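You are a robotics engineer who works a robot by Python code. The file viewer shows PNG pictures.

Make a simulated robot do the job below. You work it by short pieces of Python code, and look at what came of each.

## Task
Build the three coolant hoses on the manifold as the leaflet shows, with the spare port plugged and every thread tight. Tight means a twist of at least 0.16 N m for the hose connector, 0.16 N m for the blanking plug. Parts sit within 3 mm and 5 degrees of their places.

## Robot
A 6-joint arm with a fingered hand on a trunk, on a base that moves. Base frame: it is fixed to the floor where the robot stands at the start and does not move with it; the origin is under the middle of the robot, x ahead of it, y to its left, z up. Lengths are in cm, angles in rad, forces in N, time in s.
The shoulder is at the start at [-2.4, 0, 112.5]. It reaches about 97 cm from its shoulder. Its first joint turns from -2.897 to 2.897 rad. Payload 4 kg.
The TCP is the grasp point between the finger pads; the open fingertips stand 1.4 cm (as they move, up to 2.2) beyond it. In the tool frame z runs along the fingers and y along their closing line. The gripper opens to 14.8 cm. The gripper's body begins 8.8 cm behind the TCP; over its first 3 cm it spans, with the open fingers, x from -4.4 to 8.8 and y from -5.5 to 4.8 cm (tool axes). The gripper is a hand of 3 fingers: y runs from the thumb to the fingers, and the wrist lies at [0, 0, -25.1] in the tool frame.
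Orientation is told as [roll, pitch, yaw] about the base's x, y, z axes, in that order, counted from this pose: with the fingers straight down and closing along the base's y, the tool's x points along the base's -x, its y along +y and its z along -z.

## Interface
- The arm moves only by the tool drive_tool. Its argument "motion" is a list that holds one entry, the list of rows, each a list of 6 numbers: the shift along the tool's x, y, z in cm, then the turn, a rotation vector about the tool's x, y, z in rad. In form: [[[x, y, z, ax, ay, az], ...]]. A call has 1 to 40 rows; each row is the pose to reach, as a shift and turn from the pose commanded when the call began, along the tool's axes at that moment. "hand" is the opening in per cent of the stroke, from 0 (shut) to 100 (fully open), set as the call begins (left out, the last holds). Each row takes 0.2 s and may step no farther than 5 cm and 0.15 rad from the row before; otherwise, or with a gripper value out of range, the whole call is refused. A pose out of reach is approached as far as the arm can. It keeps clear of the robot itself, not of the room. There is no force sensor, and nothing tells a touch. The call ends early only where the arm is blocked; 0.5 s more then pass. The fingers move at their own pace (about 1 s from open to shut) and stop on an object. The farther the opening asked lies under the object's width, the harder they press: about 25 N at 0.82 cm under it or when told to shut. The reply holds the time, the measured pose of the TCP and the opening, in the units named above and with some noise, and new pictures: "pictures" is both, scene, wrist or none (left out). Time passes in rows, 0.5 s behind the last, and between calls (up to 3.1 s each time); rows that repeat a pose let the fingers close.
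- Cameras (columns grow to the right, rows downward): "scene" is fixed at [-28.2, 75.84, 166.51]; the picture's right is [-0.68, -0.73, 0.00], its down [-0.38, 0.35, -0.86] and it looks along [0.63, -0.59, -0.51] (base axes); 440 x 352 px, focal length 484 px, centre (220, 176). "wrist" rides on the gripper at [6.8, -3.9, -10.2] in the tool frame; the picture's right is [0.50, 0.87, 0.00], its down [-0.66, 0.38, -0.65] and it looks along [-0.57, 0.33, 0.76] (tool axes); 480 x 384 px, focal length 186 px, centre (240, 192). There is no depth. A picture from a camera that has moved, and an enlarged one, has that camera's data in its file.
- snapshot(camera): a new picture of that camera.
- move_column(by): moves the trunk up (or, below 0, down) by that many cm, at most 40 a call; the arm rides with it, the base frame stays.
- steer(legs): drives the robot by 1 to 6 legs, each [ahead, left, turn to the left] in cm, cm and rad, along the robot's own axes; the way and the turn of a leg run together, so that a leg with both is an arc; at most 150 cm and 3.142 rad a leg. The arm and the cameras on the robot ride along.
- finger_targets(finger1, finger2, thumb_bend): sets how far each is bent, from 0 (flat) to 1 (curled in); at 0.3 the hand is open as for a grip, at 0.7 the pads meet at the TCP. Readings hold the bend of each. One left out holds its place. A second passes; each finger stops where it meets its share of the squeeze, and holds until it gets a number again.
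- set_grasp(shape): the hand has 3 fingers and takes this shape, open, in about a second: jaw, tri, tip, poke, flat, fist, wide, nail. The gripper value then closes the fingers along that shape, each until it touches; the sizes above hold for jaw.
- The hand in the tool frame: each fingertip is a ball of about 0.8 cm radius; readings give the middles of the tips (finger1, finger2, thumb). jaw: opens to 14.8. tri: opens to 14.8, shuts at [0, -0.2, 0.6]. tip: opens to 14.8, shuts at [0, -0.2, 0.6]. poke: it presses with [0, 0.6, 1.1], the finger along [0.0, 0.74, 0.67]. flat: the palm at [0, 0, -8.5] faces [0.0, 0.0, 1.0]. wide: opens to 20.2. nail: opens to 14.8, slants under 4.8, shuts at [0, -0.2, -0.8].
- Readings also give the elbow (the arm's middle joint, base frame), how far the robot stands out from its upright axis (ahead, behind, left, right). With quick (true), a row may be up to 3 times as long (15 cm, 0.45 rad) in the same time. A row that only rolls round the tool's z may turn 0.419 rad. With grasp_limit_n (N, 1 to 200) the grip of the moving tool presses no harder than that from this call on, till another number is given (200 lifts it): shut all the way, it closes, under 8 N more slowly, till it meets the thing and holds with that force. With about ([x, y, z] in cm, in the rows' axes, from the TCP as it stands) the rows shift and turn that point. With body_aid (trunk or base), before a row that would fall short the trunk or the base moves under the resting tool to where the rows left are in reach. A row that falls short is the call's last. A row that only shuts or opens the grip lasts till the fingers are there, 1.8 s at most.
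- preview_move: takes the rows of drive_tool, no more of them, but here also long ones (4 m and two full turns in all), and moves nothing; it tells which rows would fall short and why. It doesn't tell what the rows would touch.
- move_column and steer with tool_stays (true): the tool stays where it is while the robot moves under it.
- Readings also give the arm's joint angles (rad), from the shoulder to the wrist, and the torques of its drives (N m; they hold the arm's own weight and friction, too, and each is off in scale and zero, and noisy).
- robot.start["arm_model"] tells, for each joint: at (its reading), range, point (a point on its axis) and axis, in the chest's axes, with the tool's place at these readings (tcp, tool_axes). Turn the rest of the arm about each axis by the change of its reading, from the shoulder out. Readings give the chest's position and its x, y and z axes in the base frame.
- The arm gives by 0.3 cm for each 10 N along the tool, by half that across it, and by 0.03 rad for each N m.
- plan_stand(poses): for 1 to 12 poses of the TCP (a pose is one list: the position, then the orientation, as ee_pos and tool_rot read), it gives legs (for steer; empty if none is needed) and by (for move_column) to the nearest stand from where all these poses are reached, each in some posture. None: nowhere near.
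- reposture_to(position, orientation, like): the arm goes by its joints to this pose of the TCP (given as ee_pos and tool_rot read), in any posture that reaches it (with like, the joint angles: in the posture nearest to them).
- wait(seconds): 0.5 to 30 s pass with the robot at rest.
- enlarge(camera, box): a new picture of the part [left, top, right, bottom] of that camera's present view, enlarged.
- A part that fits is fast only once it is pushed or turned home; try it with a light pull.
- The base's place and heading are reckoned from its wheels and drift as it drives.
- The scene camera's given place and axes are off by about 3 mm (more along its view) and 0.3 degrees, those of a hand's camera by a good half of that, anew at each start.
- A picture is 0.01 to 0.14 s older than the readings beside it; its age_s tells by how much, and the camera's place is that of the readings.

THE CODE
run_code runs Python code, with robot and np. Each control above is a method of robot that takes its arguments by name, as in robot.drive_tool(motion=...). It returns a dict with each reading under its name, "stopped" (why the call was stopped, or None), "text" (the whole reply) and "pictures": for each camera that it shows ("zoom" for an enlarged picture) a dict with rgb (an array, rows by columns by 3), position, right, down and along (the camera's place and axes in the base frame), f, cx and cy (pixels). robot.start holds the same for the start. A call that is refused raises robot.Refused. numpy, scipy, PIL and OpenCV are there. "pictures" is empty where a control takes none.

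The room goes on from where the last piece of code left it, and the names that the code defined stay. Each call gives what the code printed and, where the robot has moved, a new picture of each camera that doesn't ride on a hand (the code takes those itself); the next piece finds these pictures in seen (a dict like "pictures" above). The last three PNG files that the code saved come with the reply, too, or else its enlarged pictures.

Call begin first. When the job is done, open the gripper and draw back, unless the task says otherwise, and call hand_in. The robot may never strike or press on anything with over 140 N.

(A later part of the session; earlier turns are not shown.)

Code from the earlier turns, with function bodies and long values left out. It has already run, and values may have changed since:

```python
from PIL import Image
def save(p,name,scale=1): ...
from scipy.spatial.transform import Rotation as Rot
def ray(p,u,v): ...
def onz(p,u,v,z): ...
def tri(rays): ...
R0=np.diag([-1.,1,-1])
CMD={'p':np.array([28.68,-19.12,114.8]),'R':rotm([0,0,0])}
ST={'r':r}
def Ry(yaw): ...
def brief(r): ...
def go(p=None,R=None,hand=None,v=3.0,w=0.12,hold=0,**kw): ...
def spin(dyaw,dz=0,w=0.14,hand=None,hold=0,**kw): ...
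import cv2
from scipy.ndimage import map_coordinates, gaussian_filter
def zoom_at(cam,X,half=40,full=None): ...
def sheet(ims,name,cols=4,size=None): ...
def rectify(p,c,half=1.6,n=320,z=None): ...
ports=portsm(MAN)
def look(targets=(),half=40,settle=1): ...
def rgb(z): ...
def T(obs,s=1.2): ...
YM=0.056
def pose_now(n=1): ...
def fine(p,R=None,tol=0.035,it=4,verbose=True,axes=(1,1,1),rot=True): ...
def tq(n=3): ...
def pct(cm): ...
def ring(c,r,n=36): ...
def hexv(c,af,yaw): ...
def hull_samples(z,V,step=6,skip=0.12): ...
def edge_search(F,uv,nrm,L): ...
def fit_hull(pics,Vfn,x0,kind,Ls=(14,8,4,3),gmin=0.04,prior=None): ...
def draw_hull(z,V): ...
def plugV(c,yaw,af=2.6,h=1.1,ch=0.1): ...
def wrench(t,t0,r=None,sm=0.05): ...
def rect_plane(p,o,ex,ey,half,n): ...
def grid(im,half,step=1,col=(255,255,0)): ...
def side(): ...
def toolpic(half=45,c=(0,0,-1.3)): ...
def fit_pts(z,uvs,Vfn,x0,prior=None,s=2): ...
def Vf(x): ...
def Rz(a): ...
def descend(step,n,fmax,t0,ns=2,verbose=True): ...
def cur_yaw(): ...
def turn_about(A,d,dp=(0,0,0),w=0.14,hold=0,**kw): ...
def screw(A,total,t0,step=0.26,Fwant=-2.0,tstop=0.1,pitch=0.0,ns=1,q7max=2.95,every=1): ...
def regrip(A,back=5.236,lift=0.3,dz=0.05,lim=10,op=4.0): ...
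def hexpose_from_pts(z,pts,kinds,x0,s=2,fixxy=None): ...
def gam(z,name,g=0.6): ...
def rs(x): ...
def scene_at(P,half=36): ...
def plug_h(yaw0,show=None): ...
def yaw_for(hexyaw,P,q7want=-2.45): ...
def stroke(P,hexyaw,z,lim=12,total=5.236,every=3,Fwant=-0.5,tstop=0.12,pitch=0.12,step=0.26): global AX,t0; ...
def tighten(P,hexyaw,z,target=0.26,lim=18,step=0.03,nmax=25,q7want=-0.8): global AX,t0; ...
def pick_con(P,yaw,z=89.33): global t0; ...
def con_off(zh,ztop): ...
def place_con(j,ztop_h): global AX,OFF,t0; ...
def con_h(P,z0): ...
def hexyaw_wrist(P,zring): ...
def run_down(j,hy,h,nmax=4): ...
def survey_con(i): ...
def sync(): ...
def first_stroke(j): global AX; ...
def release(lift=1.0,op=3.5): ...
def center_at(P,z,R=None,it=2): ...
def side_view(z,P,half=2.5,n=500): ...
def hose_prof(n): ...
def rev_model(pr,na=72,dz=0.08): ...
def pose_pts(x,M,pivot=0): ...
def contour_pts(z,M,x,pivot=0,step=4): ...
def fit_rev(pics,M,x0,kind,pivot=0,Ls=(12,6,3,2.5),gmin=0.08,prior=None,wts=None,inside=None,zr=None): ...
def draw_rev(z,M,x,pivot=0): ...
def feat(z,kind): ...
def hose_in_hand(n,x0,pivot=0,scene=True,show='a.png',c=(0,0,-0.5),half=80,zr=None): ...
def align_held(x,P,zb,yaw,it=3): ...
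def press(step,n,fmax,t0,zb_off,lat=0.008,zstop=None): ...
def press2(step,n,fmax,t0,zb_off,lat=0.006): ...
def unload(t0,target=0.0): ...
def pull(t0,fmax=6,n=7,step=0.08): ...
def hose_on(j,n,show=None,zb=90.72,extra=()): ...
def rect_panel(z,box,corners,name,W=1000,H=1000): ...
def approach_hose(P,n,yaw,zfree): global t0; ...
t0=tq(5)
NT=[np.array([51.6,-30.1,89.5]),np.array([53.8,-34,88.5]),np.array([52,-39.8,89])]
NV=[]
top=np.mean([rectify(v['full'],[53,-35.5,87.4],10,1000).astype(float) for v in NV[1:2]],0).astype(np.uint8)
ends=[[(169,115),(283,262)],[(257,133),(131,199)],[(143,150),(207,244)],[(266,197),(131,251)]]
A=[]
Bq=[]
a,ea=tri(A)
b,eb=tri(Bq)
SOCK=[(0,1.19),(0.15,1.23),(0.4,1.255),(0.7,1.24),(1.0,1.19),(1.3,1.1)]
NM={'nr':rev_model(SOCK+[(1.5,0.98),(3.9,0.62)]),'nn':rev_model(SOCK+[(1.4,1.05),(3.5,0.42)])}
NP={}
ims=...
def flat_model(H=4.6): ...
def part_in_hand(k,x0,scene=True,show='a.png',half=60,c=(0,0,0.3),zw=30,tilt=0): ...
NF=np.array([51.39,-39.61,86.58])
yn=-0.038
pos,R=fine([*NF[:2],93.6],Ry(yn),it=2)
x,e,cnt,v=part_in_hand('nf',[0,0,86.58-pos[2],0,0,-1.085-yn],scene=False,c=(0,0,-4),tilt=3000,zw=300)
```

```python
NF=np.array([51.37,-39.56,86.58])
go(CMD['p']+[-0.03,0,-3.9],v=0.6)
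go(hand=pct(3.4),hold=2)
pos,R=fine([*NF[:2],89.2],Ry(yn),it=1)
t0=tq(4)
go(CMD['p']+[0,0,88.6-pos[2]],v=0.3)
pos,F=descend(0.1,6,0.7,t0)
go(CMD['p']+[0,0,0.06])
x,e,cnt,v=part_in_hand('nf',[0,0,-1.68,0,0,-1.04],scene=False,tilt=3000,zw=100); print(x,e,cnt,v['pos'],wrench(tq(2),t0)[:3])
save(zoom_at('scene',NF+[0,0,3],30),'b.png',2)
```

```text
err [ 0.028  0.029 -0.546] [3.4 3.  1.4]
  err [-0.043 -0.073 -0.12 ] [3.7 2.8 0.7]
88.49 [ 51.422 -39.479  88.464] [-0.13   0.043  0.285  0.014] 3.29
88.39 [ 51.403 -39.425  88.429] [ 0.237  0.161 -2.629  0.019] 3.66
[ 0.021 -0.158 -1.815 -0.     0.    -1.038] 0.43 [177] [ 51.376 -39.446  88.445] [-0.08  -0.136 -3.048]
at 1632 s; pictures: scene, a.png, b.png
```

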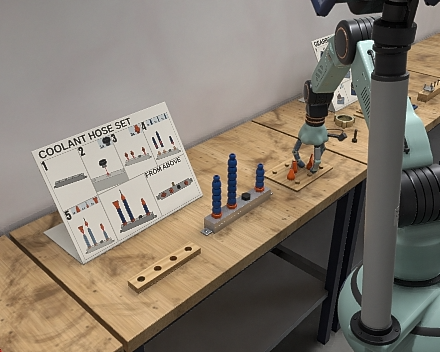

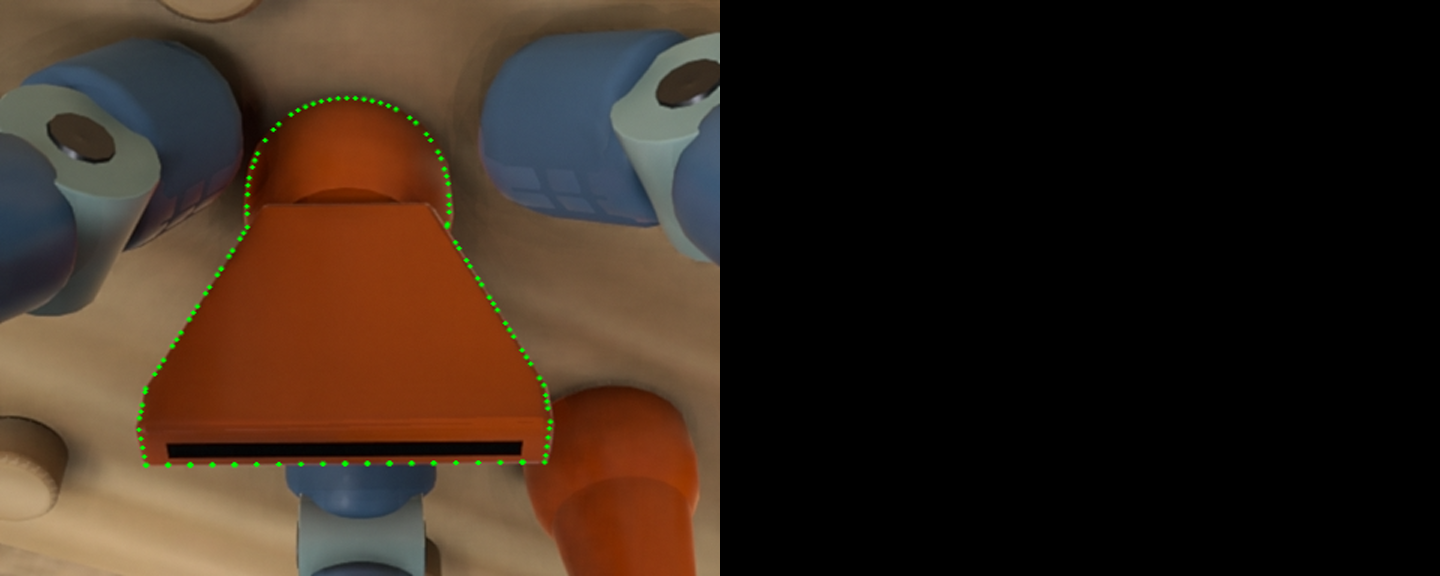

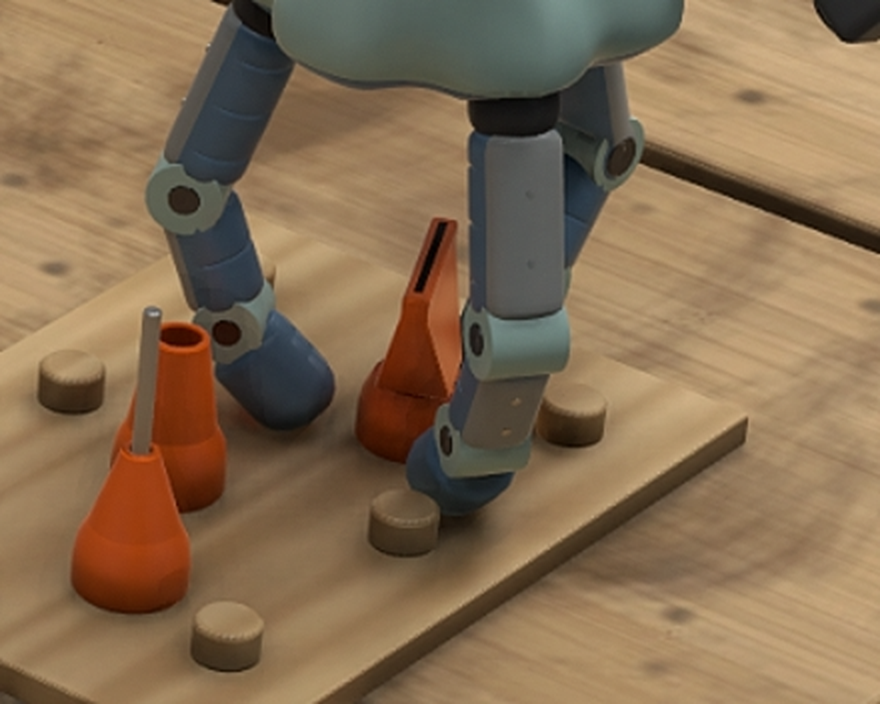

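```python
go(CMD['p']+[0.02,-0.14,0.12]); print(wrench(tq(2),t0)[:3],ST['r']['opening'],ST['r']['fingertips'])
x,e,cnt,v=part_in_hand('nf',[0,0,-1.85,0,0,-1.04],scene=False,tilt=3000,zw=100,show=None); print(x,e,cnt,v['pos'])
r=go(hand=0,hold=8,grasp_limit_n=5); print(brief(r),r['fingertips'],wrench(tq(2),t0)[:3])
x,e,cnt,v=part_in_hand('nf',[0,0,-1.85,0,0,-1.04],scene=False,zw=100); print(x,e,cnt,v['pos'])
save(zoom_at('scene',NF+[0,0,3],30),'b.png',2)
```

```text
[-0.027 -0.026  0.09 ] 3.37 [[2.18, 1.19, 0.63], [-2.16, 1.2, 0.67], [0.01, -2.41, 0.56]]
[ 0.008  0.047 -1.917 -0.     0.    -1.038] 0.49 [180] [ 51.343 -39.632  88.52 ]
t1637.2 p[51.33, -39.67, 88.54] rot[-0.003, -0.002, -0.04] op2.13 q7 -2.185 tq[0.67, -20.65, -0.21, -8.34, 0.07, 0.11, 0.15] stop:None [[1.66, 0.86, 0.53], [-1.73, 0.96, 0.53], [0.0, -1.8, 0.65]] [-0.054 -0.065  0.291]
[ 0.294  0.26  -2.363 -0.002  0.015 -1.061] 0.25 [137] [ 51.343 -39.635  88.515]
at 1639 s; pictures: scene, a.png, b.png
```

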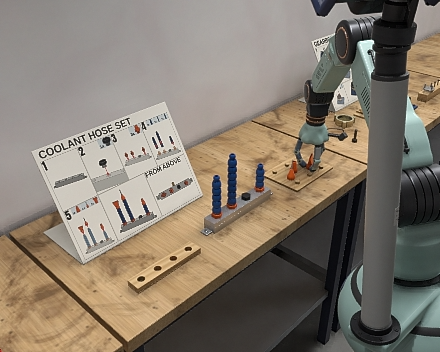

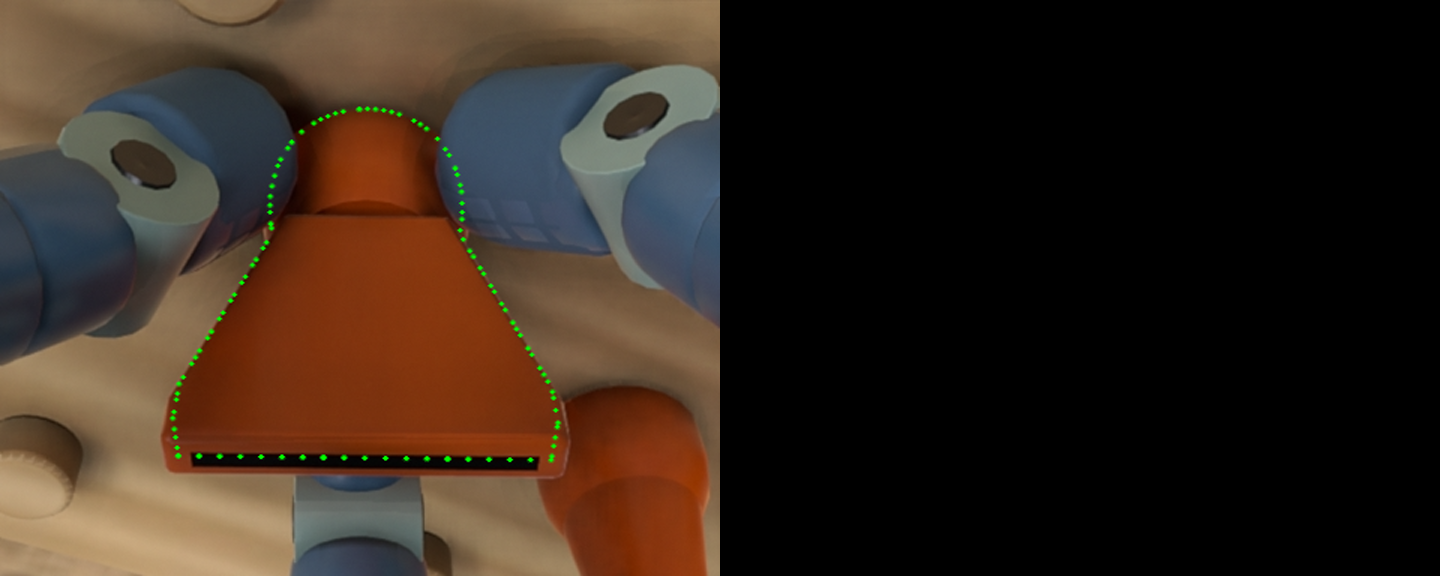

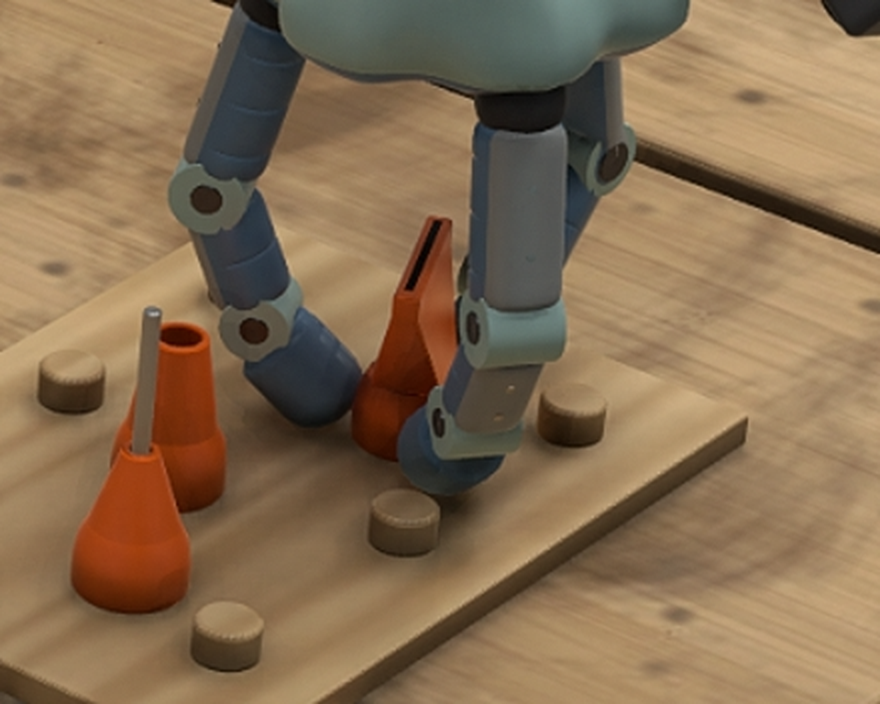

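```python
from scipy.ndimage import binary_fill_holes
_feat=feat
def feat(z,kind):
    F=_feat(z,kind)
    if kind=='orange':
        m=F>0.85; h=binary_fill_holes(m); inner=cv2.erode(h.astype(np.uint8),np.ones((5,5),np.uint8))>0
        F=np.where(inner,np.maximum(F,1.3),F); F=np.minimum(F,1.3)
    return F
r=go(hand=0,hold=4,grasp_limit_n=15); print(brief(r),r['fingertips'],wrench(tq(2),t0)[:3])
x,e,cnt,v=part_in_hand('nf',[0.1,0.1,-1.92,0,0,-1.06],scene=False,zw=100,show=None); print(x,e,cnt,v['pos'])
for dz in (0.4,1.0):
    go(CMD['p']+[0,0,dz],v=0.2); print(pose_now()[0],wrench(tq(2),t0)[:3],ST['r']['opening'])
x,e,cnt,v=part_in_hand('nf',[0.1,0.1,-1.92,0,0,-1.06],scene=True,zw=100); print(x,e,cnt,v['pos'])
```

```text
t1639.8 p[51.33, -39.67, 88.54] rot[-0.003, -0.002, -0.04] op2.13 q7 -2.185 tq[0.57, -20.76, -0.18, -8.55, 0.1, 0.1, 0.13] stop:None [[1.6, 0.89, 0.52], [-1.59, 1.04, 0.52], [-0.01, -1.59, 0.48]] [-0.111 -0.027  0.356]
[ 0.063  0.178 -1.842 -0.014  0.021 -0.982] 0.35 [144] [ 51.343 -39.635  88.515]
[ 51.371 -39.589  88.896] [0.032 0.027 0.368] 2.17
[ 51.361 -39.603  89.92 ] [-0.031  0.068  0.372] 2.2
[ 0.079  0.131 -1.855  0.008 -0.001 -0.959] 0.45 [148, 39] [ 51.358 -39.603  89.917]
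at 1647 s; pictures: scene, a.png
```

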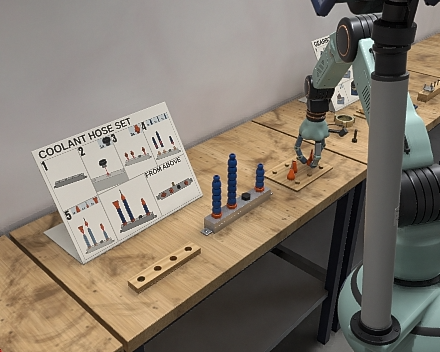

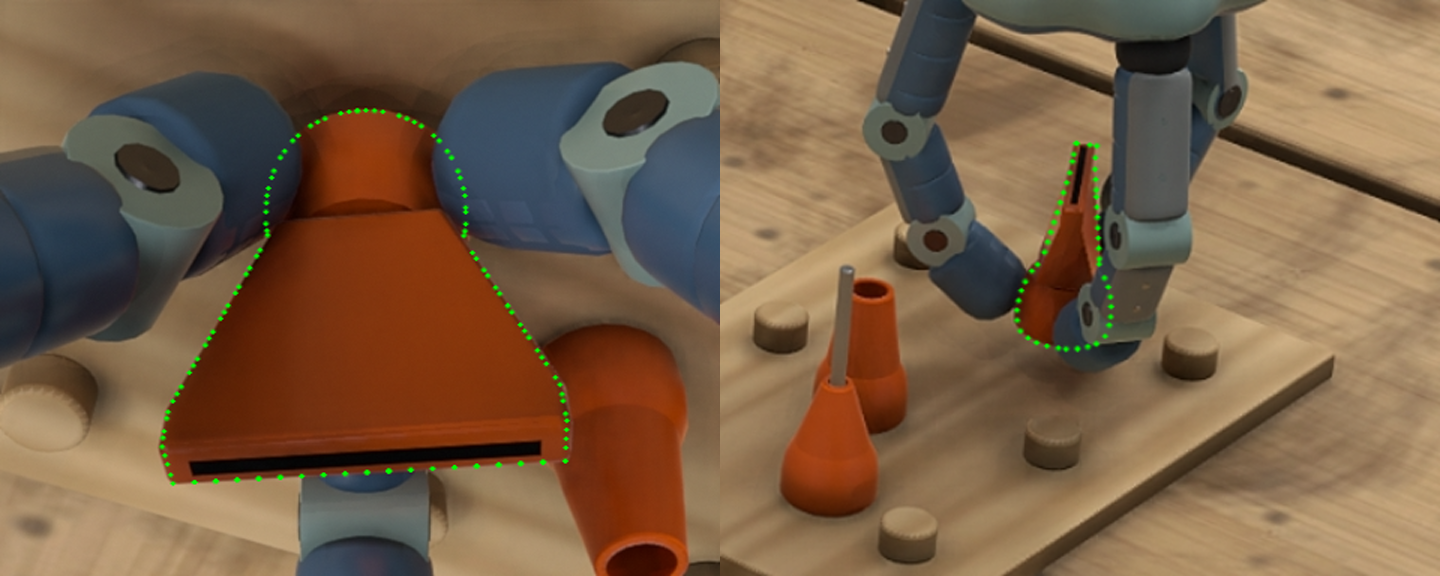

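```python
robot.wait(seconds=4)
x,e,cnt,v=part_in_hand('nf',x,scene=False,zw=300,show=None); print(x,e,cnt,ST['r']['opening'])
go([*CMD['p'][:2],111],v=1.5)
go([*ports[0,:2],111],Ry(-0.555),v=2.0); sync()
go([*ports[0,:2],105.2],Ry(-0.555),v=0.8)
pos,R=fine([*ports[0,:2],105.0],Ry(-0.555),it=1)
x,e,cnt,v=part_in_hand('nf',x,scene=True,zw=100); print(x,e,cnt,v['pos'],brief(ST['r']))
print(hose_on(0,5))
```

```text
[ 0.073  0.121 -1.854  0.004  0.006 -0.962] 0.37 [149] 2.23
sync [ 0.003 -0.172  0.167] [ 3.9 -4.5  0.5]
  err [ 0.117 -0.053 -0.084] [ 2.4 -3.5 -1.8]
  err [-0.01  -0.    -0.035] [ 3.5 -2.3 -1.6]
[ 0.002  0.098 -1.85   0.008  0.015 -0.892] 0.43 [153, 44] [ 50.125   3.233 105.007] t1663.9 p[50.17, 3.41, 104.84] rot[-0.006, 0.001, -0.554] op2.25 q7 -0.714 tq[-1.27, -14.79, -0.15, -9.58, 0.09, 0.16, 0.11] stop:None
(array([50.162,  3.24 , 90.789, -0.004,  0.002]), 0.46, [103])
at 1664 s; pictures: scene, a.png
```

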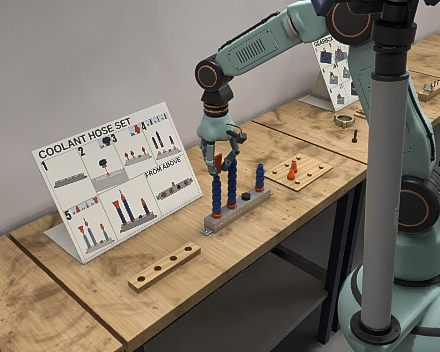

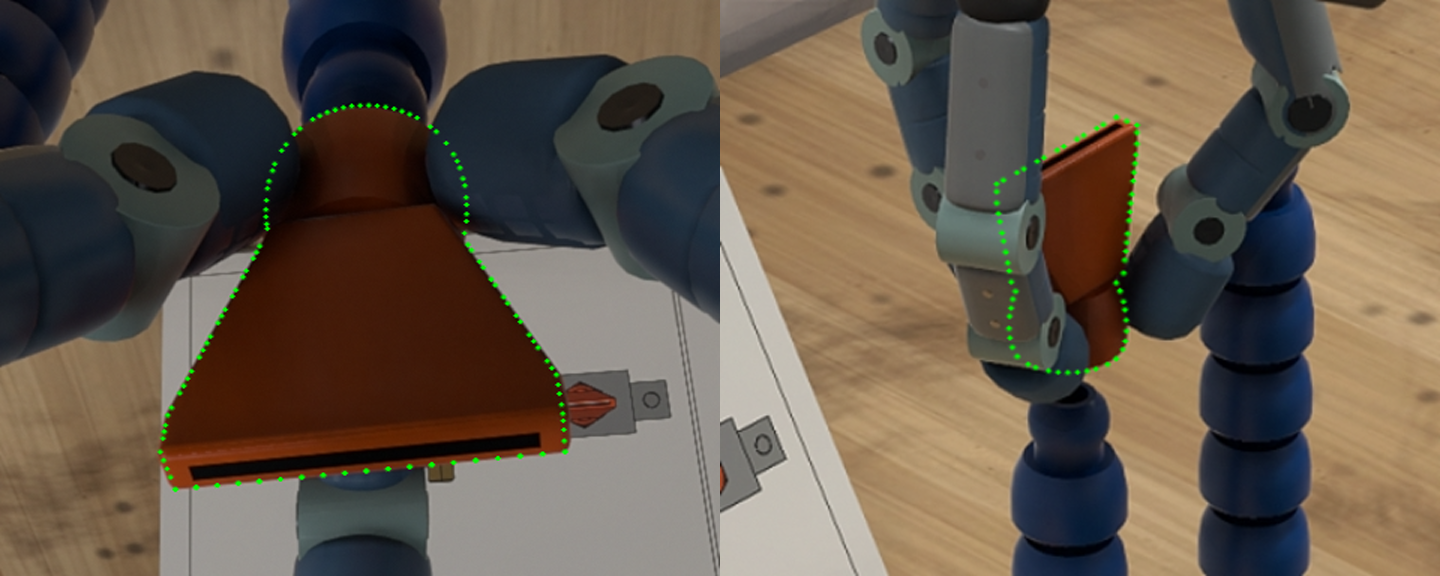

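```python
SLOT=YM-np.pi/2
def world_yaw(x,v): 
    Rw=v['R']@R0.T@Rot.from_rotvec([x[3],x[4],0]).as_matrix()@Rz(x[5]); return np.arctan2(Rw[1,0],Rw[0,0]), Rw[:2,2]
print(world_yaw(x,v),SLOT)
XH=x.copy(); XH[3:5]*=0.7
align_held(XH,ports[0],102.25,SLOT-x[5],it=2)
x,e,cnt,v=part_in_hand('nf',x,scene=True,zw=100,show=None); print(x,e,cnt,world_yaw(x,v),ST['r']['time_s'])
t0=tq(3)
pos,F=press(0.3,4,2,t0,x[2])
x,e,cnt,v=part_in_hand('nf',x,scene=True,zw=100); print(x,e,cnt,world_yaw(x,v),ST['r']['time_s'],v['pos']+v['R']@R0.T@x[:3])
```

```text
(np.float64(-1.4453259289279334), array([ 0.011, -0.011])) -1.5147963267948965
align err [-0.129  0.03   0.012] [ 0.5  0.8 -0.7]
[ 0.142  0.128 -1.85   0.009 -0.02  -0.925] 0.51 [154, 55] (np.float64(-1.5488998660740072), array([-0.026,  0.015])) 1668.2
cz 104.02 pos [ 50.094   3.175 103.876] base z 102.03 F [-0.  -0.1  0.4] op 2.26
cz 103.72 pos [ 50.083   3.171 103.519] base z 101.67 F [-0.  -0.   0.4] op 2.25
cz 103.42 pos [ 50.064   3.19  103.267] base z 101.42 F [-0.2 -0.3 -2.3] op 2.22
[-0.011  0.133 -1.844  0.025  0.024 -0.894] 0.64 [145, 55] (np.float64(-1.5185715802558448), array([ 0.001, -0.026])) 1676.1 [ 50.146   3.302 101.405]
at 1676 s; pictures: scene, a.png
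```

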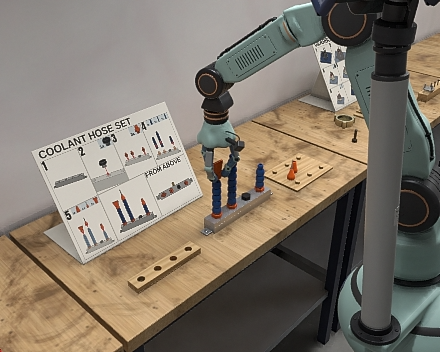

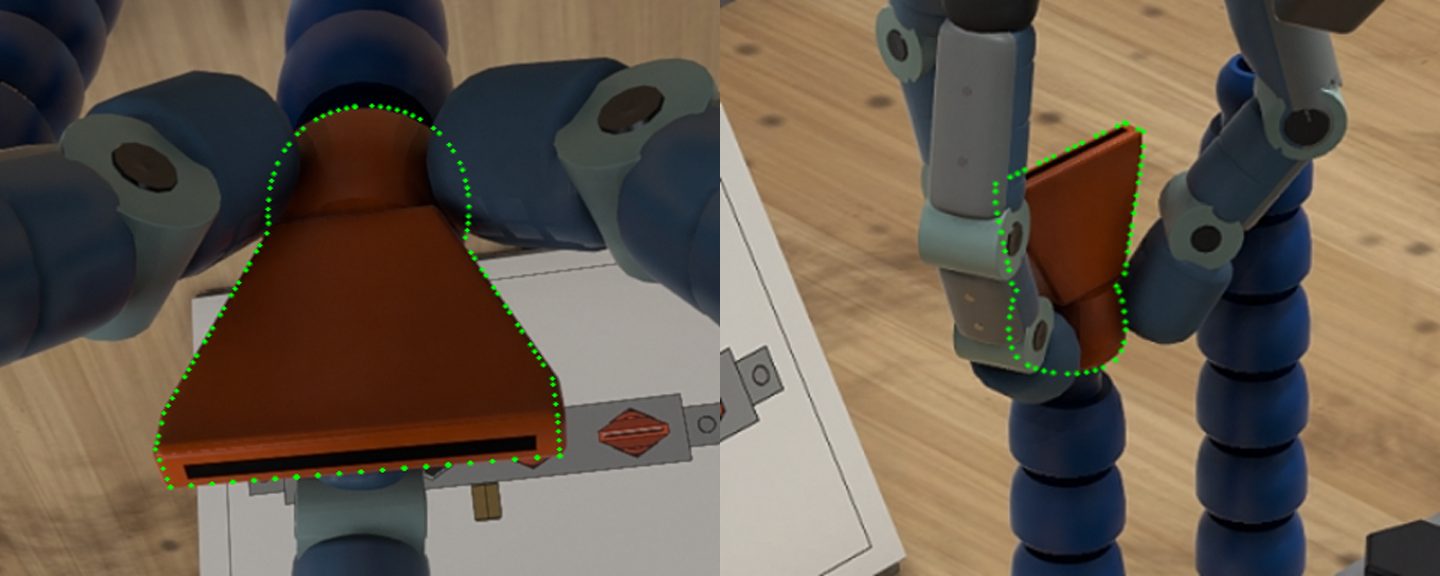

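```python
go(CMD['p']+[0.05,0.05,0.0])
pos,F=press(0.1,10,6,t0,-1.85,lat=0.015)
x,e,cnt,v=part_in_hand('nf',x,scene=True,zw=30); print(x,e,cnt,world_yaw(x,v),ST['r']['time_s'],v['pos']+v['R']@R0.T@x[:3])
```

```text
cz 103.32 pos [ 50.122   3.266 103.273] base z 101.42 F [ 0.3  0.3 -2.9] op 2.23
cz 103.22 pos [ 50.124   3.209 103.161] base z 101.31 F [ 0.2 -0.3 -3.2] op 2.23
cz 103.12 pos [ 50.082   3.204 103.111] base z 101.26 F [-0.1 -0.2 -5.1] op 2.23
cz 103.02 pos [ 50.075   3.204 103.108] base z 101.26 F [-0.2 -0.2 -5.8] op 2.23
cz 102.92 pos [ 50.052   3.163 103.059] base z 101.21 F [-0.3 -0.1 -8.2] op 2.23
[ 0.091  0.152 -1.734  0.022 -0.009 -0.898] 0.51 [141, 33] (np.float64(-1.5202009607122926), array([-0.025, -0.004])) 1685.9 [ 50.238   3.218 101.344]
at 1686 s; pictures: scene, a.png
```

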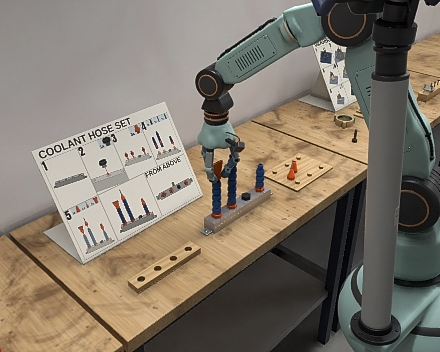

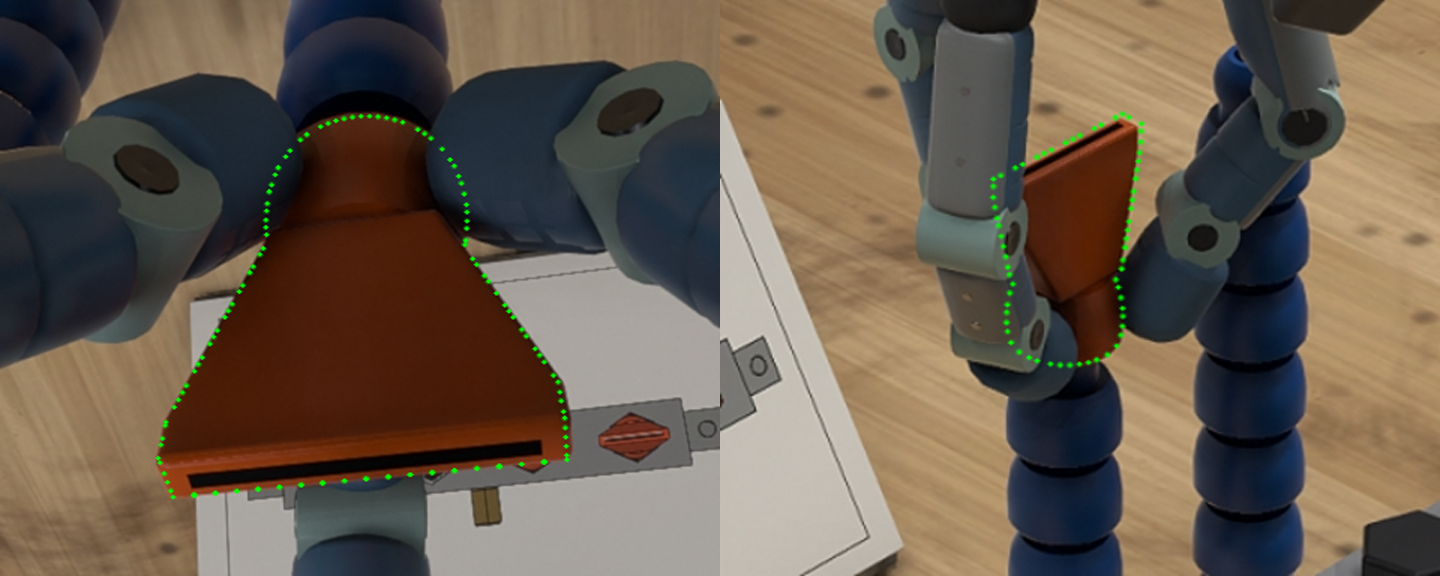

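```python
za=zoom_at('scene',ports[0]+[0,0,12.5],16)
unload(t0); go(CMD['p']+[0,0,0.15]); print(wrench(tq(2),t0)[:3])
go(CMD['p']+[0,0,1.3],v=0.3); print(wrench(tq(2),t0)[:3])
zb=zoom_at('scene',ports[0]+[0,0,12.5],16)
x,e,cnt,v=part_in_hand('nf',[0.05,0.13,-1.78,0,0,-0.9],scene=True,zw=30); print(x,e,cnt,world_yaw(x,v),ST['r']['time_s'],v['pos']+v['R']@R0.T@x[:3])
print(hose_on(0,5))
sheet([255*(za['rgb']/255.)**0.7,255*(zb['rgb']/255.)**0.7],'b.png',2,(770,616))
```

```text
unloaded 103.24 [ 50.079   3.265 103.15 ] [-0.2 -0.2 -1.3]
[ 0.375 -0.314  1.83 ]
[ 0.072  0.053 -0.288]
[ 0.046  0.068 -1.813  0.003  0.007 -0.901] 0.51 [158, 37] (np.float64(-1.5240781674831723), array([0.   , 0.003])) 1694.4 [ 50.178   3.351 102.724]
(array([50.163,  3.241, 90.766,  0.004,  0.012]), 0.03, [100])
at 1694 s; pictures: scene, a.png, b.png
```

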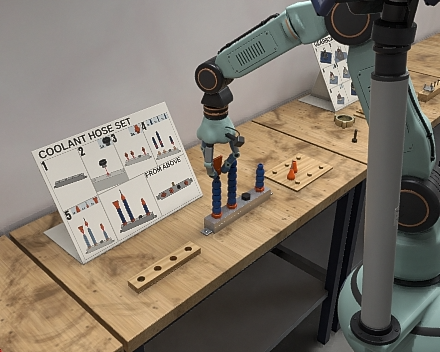

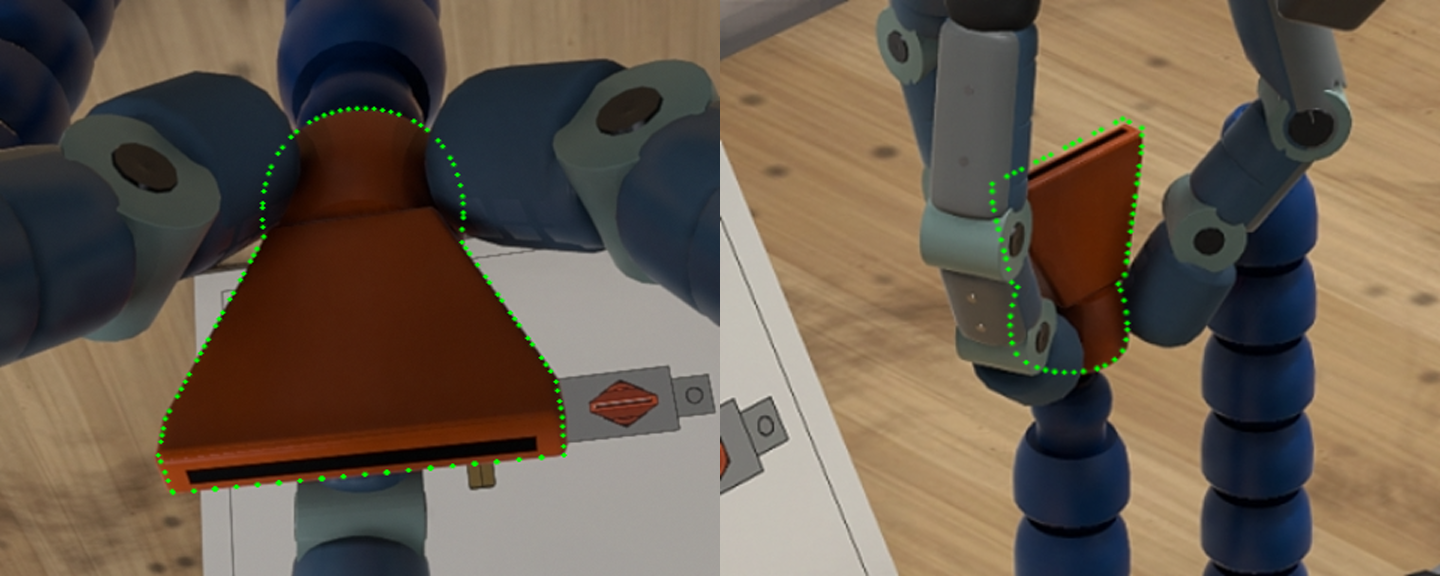

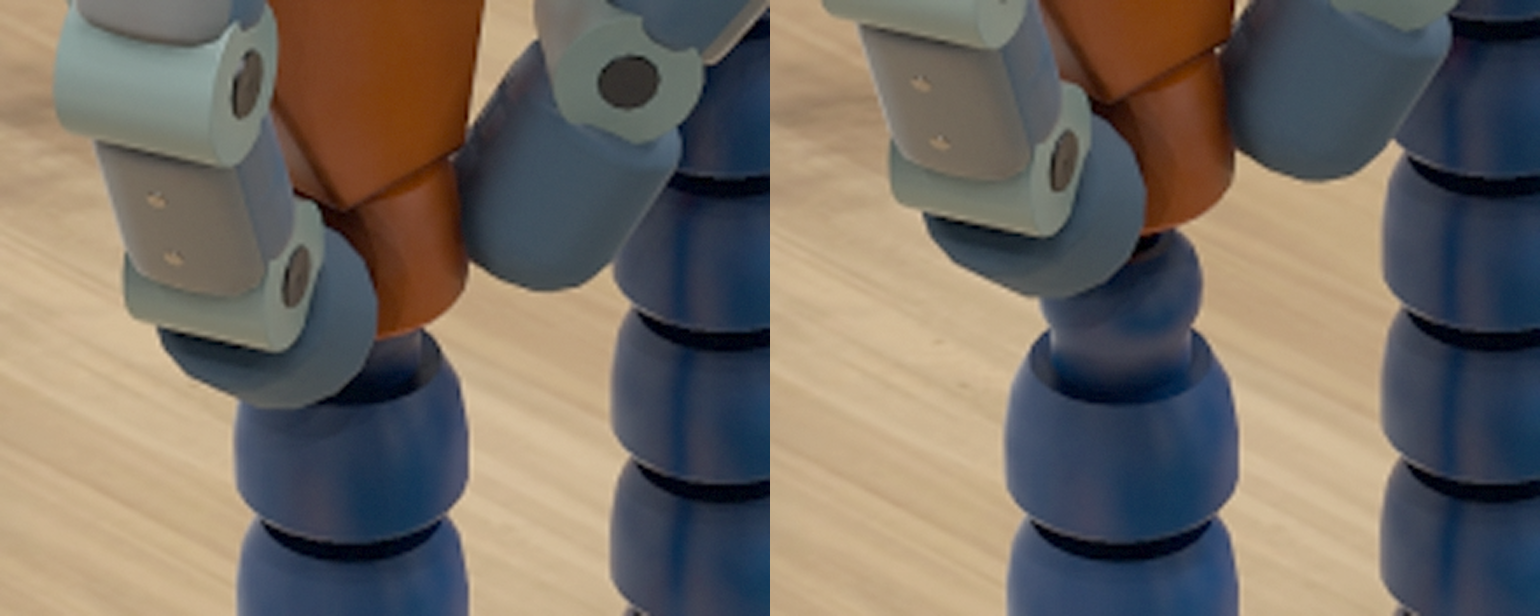

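```python
r=go(hand=0,hold=4,grasp_limit_n=25); print(brief(r))
x,e,cnt,v=part_in_hand('nf',x,scene=True,zw=30,show=None); print(x,e,cnt,world_yaw(x,v))
XH=x.copy(); XH[3:5]*=0.5; XH[:2]=[0.05,0.11]
align_held(XH,ports[0]+[0.02,0.02,0],102.0,SLOT-x[5],it=2)
t0=tq(4)
pos,F=press(0.12,16,13,t0,x[2],lat=0.012)
x,e,cnt,v=part_in_hand('nf',x,scene=True,zw=30); print(x,e,cnt,world_yaw(x,v),ST['r']['time_s'],v['pos']+v['R']@R0.T@x[:3])
```

```text
t1695.6 p[50.11, 3.36, 104.44] rot[-0.007, -0.009, -0.624] op2.2 q7 -0.63 tq[-1.32, -14.96, -0.16, -9.67, 0.09, 0.14, 0.11] stop:None
[ 0.065  0.113 -1.787 -0.013  0.016 -0.926] 0.56 [161, 36] (np.float64(-1.5496919103393931), array([0.016, 0.011]))
align err [-0.019 -0.015  0.082] [ 0.3 -2.4 -4.2]
cz 103.86 pos [ 50.051   3.243 103.732] base z 101.95 F [ 0.  -0.1  0.1] op 2.21
cz 103.74 pos [ 50.04    3.289 103.649] base z 101.86 F [-0.  -0.   0.2] op 2.21
cz 103.62 pos [ 50.088   3.257 103.499] base z 101.71 F [-0.1 -0.1  0.3] op 2.21
cz 103.50 pos [ 50.023   3.174 103.374] base z 101.59 F [ 0.5  0.9 -1. ] op 2.17
cz 103.38 pos [ 49.997   3.17  103.325] base z 101.54 F [ 0.   0.4 -1.9] op 2.17
cz 103.26 pos [ 50.032   3.19  103.189] base z 101.40 F [-0.2  0.3 -2.5] op 2.16
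cz 103.14 pos [ 50.03    3.212 103.11 ] base z 101.32 F [-0.   0.5 -5.1] op 2.17
cz 103.02 pos [ 50.055   3.211 103.014] base z 101.23 F [-0.5  0.2 -7.3] op 2.16
cz 102.90 pos [ 50.048   3.208 103.011] base z 101.22 F [-0.4 -0.  -8.1] op 2.16
cz 102.78 pos [ 49.979   3.199 102.967] base z 101.18 F [ -0.5  -0.1 -10.1] op 2.18
cz 102.66 pos [ 50.067   3.264 102.798] base z 101.01 F [ -0.5   0.1 -11.6] op 2.25
cz 102.54 pos [ 50.092   3.275 102.785] base z 101.00 F [ -0.8  -0.1 -13.2] op 2.21
[ 0.015  0.116 -1.632 -0.008  0.007 -0.864] 0.52 [158, 42] (np.float64(-1.456294925220848), array([-0.006,  0.001])) 1723.5 [ 50.193   3.286 101.156]
at 1723 s; pictures: scene, a.png
```

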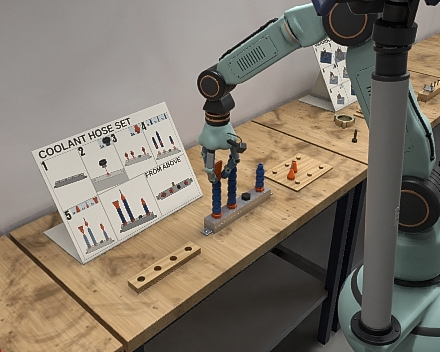

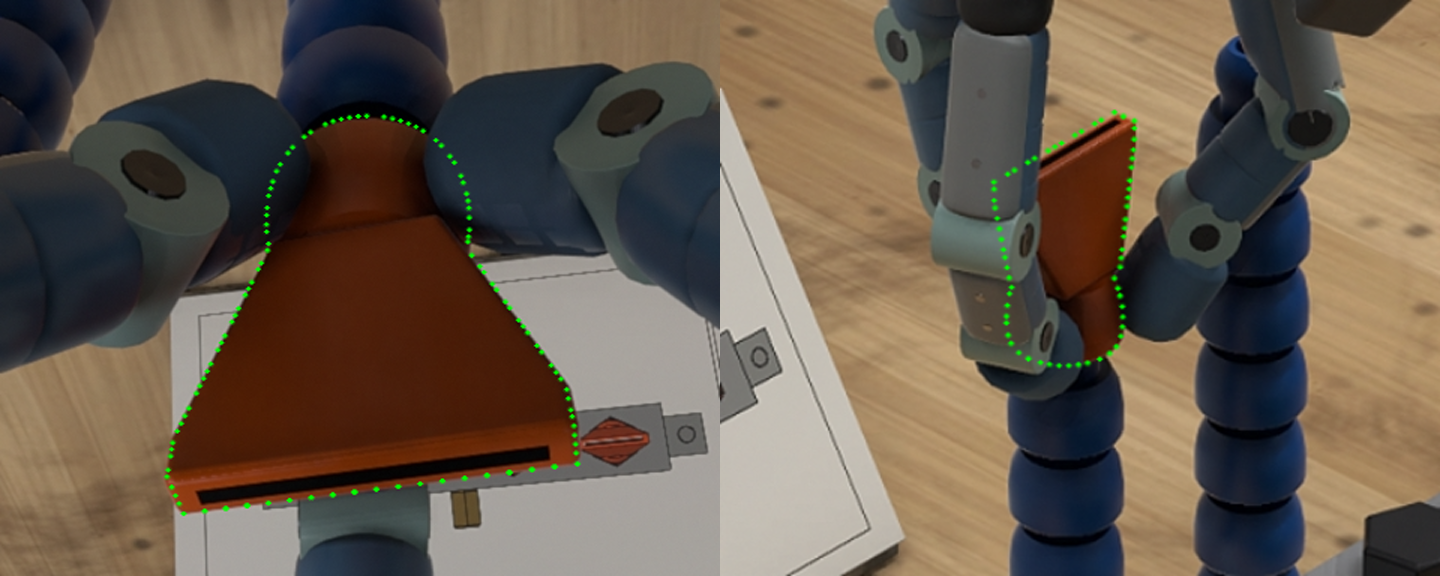

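```python
unload(t0,-2.0)
def axis_cmd(P):
    pos=pose_now()[0]; return CMD['p']+(P-pos)*[1,1,0]
A=axis_cmd(ports[0]+[0.02,0.03,0]); turn_about(A,-0.06,w=0.03); print(wrench(tq(3),t0))
x,e,cnt,v=part_in_hand('nf',x,scene=True,zw=30); print(x,e,cnt,world_yaw(x,v),ST['r']['time_s'],v['pos']+v['R']@R0.T@x[:3])
```

```text
unloaded 103.01 [ 50.096   3.228 102.837] [-0.1 -0.7 -3.2]
[-0.36  -0.291 -0.656  0.005 -0.008 -0.067]
[ 0.092  0.114 -1.722 -0.004 -0.015 -0.833] 0.54 [154, 45] (np.float64(-1.4815934479044368), array([-0.025,  0.012])) 1732.4 [ 50.251   3.278 101.163]
at 1732 s; pictures: scene, a.png
```

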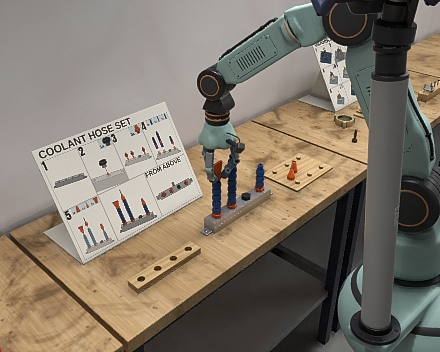

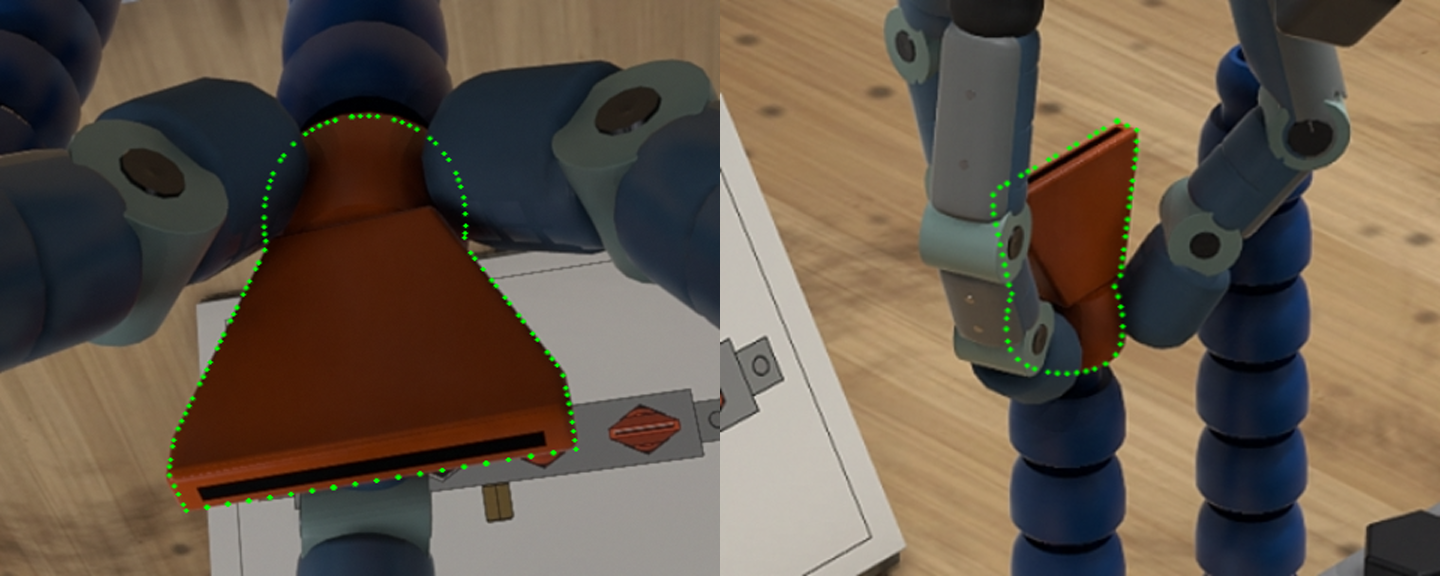

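```python
def slot_dir(z,ztop,P):
    im=rectify(z,[P[0],P[1],ztop],2.6,521).astype(float)
    F=(im[...,0]-im[...,1])/(im.sum(2)+30)*4; m=gaussian_filter(F,1)>0.7
    hole=binary_fill_holes(m)&~m
    n,lab,st,cen=cv2.connectedComponentsWithStats(hole.astype(np.uint8))
    k=1+int(np.argmax(st[1:,4])); i,j=np.nonzero(lab==k); X=np.c_[-(i-260),-(j-260)]*0.01
    w_,V=np.linalg.eigh(np.cov(X.T)); d=V[:,1]; d=d*(-1 if d[1]>0 else 1)
    return round(float(np.arctan2(d[1],d[0])),3),(X.mean(0)+P[:2]).round(2),round(float(np.sqrt(w_[1]*12)),2)
print(slot_dir(v['zw'],105.76,ports[0]),SLOT)
for k in range(4):
    zw_,zh,v=toolpic(60,c=(0,0,0.3)); s=slot_dir(zw_,105.76,ports[0]); F=wrench(tq(3),t0); print(s,F[[0,1,2,5]])
    err=SLOT-s[0]
    if abs(err)<0.008: break
    turn_about(A,float(np.clip(err*1.1,-0.05,0.05)),w=0.03)
```

```text
(-1.462, array([50.22,  3.32]), 3.37) -1.5147963267948965
(-1.462, array([50.22,  3.31]), 3.4) [-0.5   -0.336 -2.819 -0.109]
(-1.539, array([50.16,  3.29]), 3.36) [-0.569 -0.423 -3.382 -0.109]
(-1.54, array([50.22,  3.32]), 3.37) [ 0.639  0.651 -3.386 -0.045]
(-1.54, array([50.26,  3.36]), 3.38) [-0.098  0.132 -3.348  0.044]
at 1743 s; pictures: scene, 3215_zoom.png, 3222_zoom.png, 3229_zoom.png
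```

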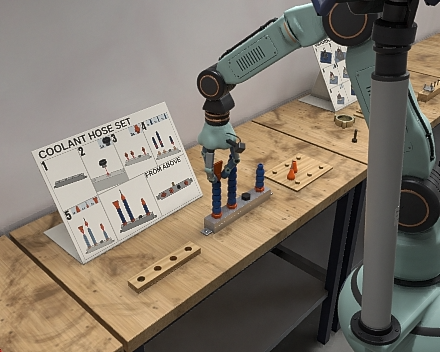

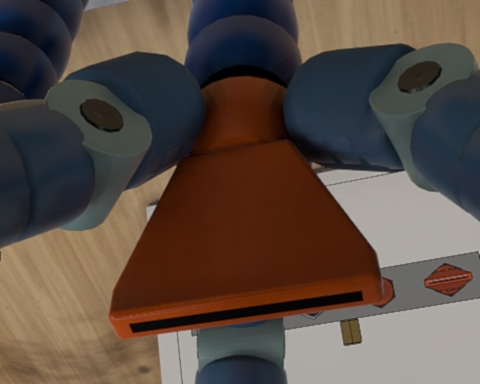

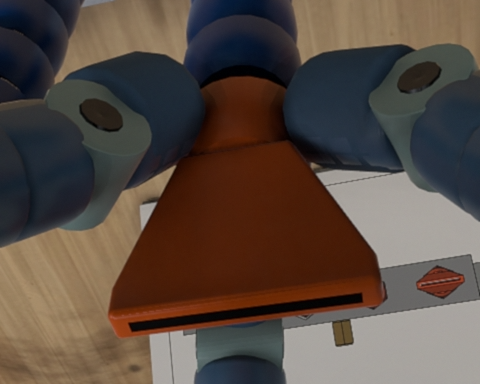

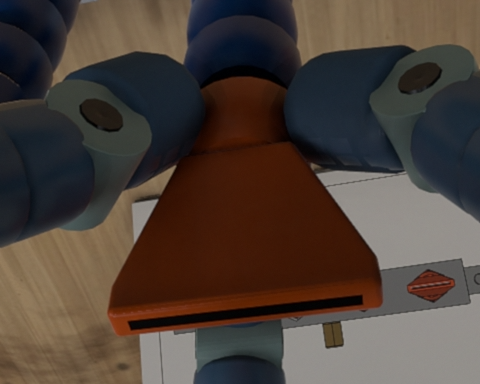

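```python
for k in range(4):
    F=wrench(tq(4),t0); print(F[[0,1,2,5]])
    if abs(F[5])<0.025: break
    turn_about(A,float(np.clip(-F[5]/2.8,-0.03,0.03)),w=0.03)
zw_,zh,v=toolpic(60,c=(0,0,0.3)); print(slot_dir(zw_,105.76,ports[0]))
def nozzle_z(k,j,n,x0=None,show=None):
    zsn=scene_at(ports[j]+[0,0,1.6+2*n+2],24); zb=90.77+2*n
    x0=[*ports[j,:2],zb+0.2,0,0]+([SLOT] if k=='nf' else []) if x0 is None else x0
    P=ports[j]+[0.02,0.03,0]
    x,e,cnt=fit_rev([zsn],NM[k],x0,'orange',inside=0.7,gmin=0.1,Ls=(8,4,2.5),prior=lambda x:[(x[0]-P[0])*100,(x[1]-P[1])*100,x[3]*1000,x[4]*1000])
    if show: Image.fromarray(draw_rev(zsn,NM[k],x)).resize((880,704),Image.LANCZOS).save(show)
    return round(x[2]-zb,3),x,e,cnt
print(nozzle_z('nf',0,5))
go(CMD['p']+[0,0,-0.25],v=0.12)
pos,F=press2(0.12,8,22,t0,-1.65,lat=0.012)
print(nozzle_z('nf',0,5,show='b.png'))
x,e,cnt,v=part_in_hand('nf',[0.05,0.1,-1.55,0,0,-0.86],scene=True,zw=30); print(x,e,cnt,slot_dir(v['zw'],105.5,ports[0]))
```

```text
[ 0.13   0.572 -3.457  0.119]
[ 0.675  1.372 -3.518  0.094]
[-0.051  0.329 -3.241  0.016]
(-1.514, array([50.24,  3.35]), 3.37)
(np.float64(0.295), array([ 50.193,   3.28 , 101.065,   0.   ,  -0.   ,  -1.517]), 0.31, [61])
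cz 102.64 pos [ 50.075   3.3   102.748] base z 101.10 F [ -1.7   1.2 -10.8] op 2.23
cz 102.52 pos [ 50.127   3.319 102.749] base z 101.10 F [  0.3   1.5 -11.4] op 2.23
cz 102.40 pos [ 50.106   3.273 102.739] base z 101.09 F [ -0.6  -0.1 -13.6] op 2.28
cz 102.28 pos [ 50.071   3.226 102.69 ] base z 101.04 F [  0.2  -1.2 -16.3] op 2.29
cz 102.16 pos [ 50.058   3.204 102.333] base z 100.68 F [ -0.7  -0.9 -13.2] op 2.28
gave
(np.float64(-0.018), array([ 50.18 ,   3.267, 100.752,   0.   ,  -0.001,  -1.579]), 0.33, [69])
[-0.001  0.144 -1.606  0.012  0.021 -0.856] 0.44 [153, 57] (-1.56, array([50.05,  3.25]), 3.3)
at 1760 s; pictures: scene, b.png, a.png
```

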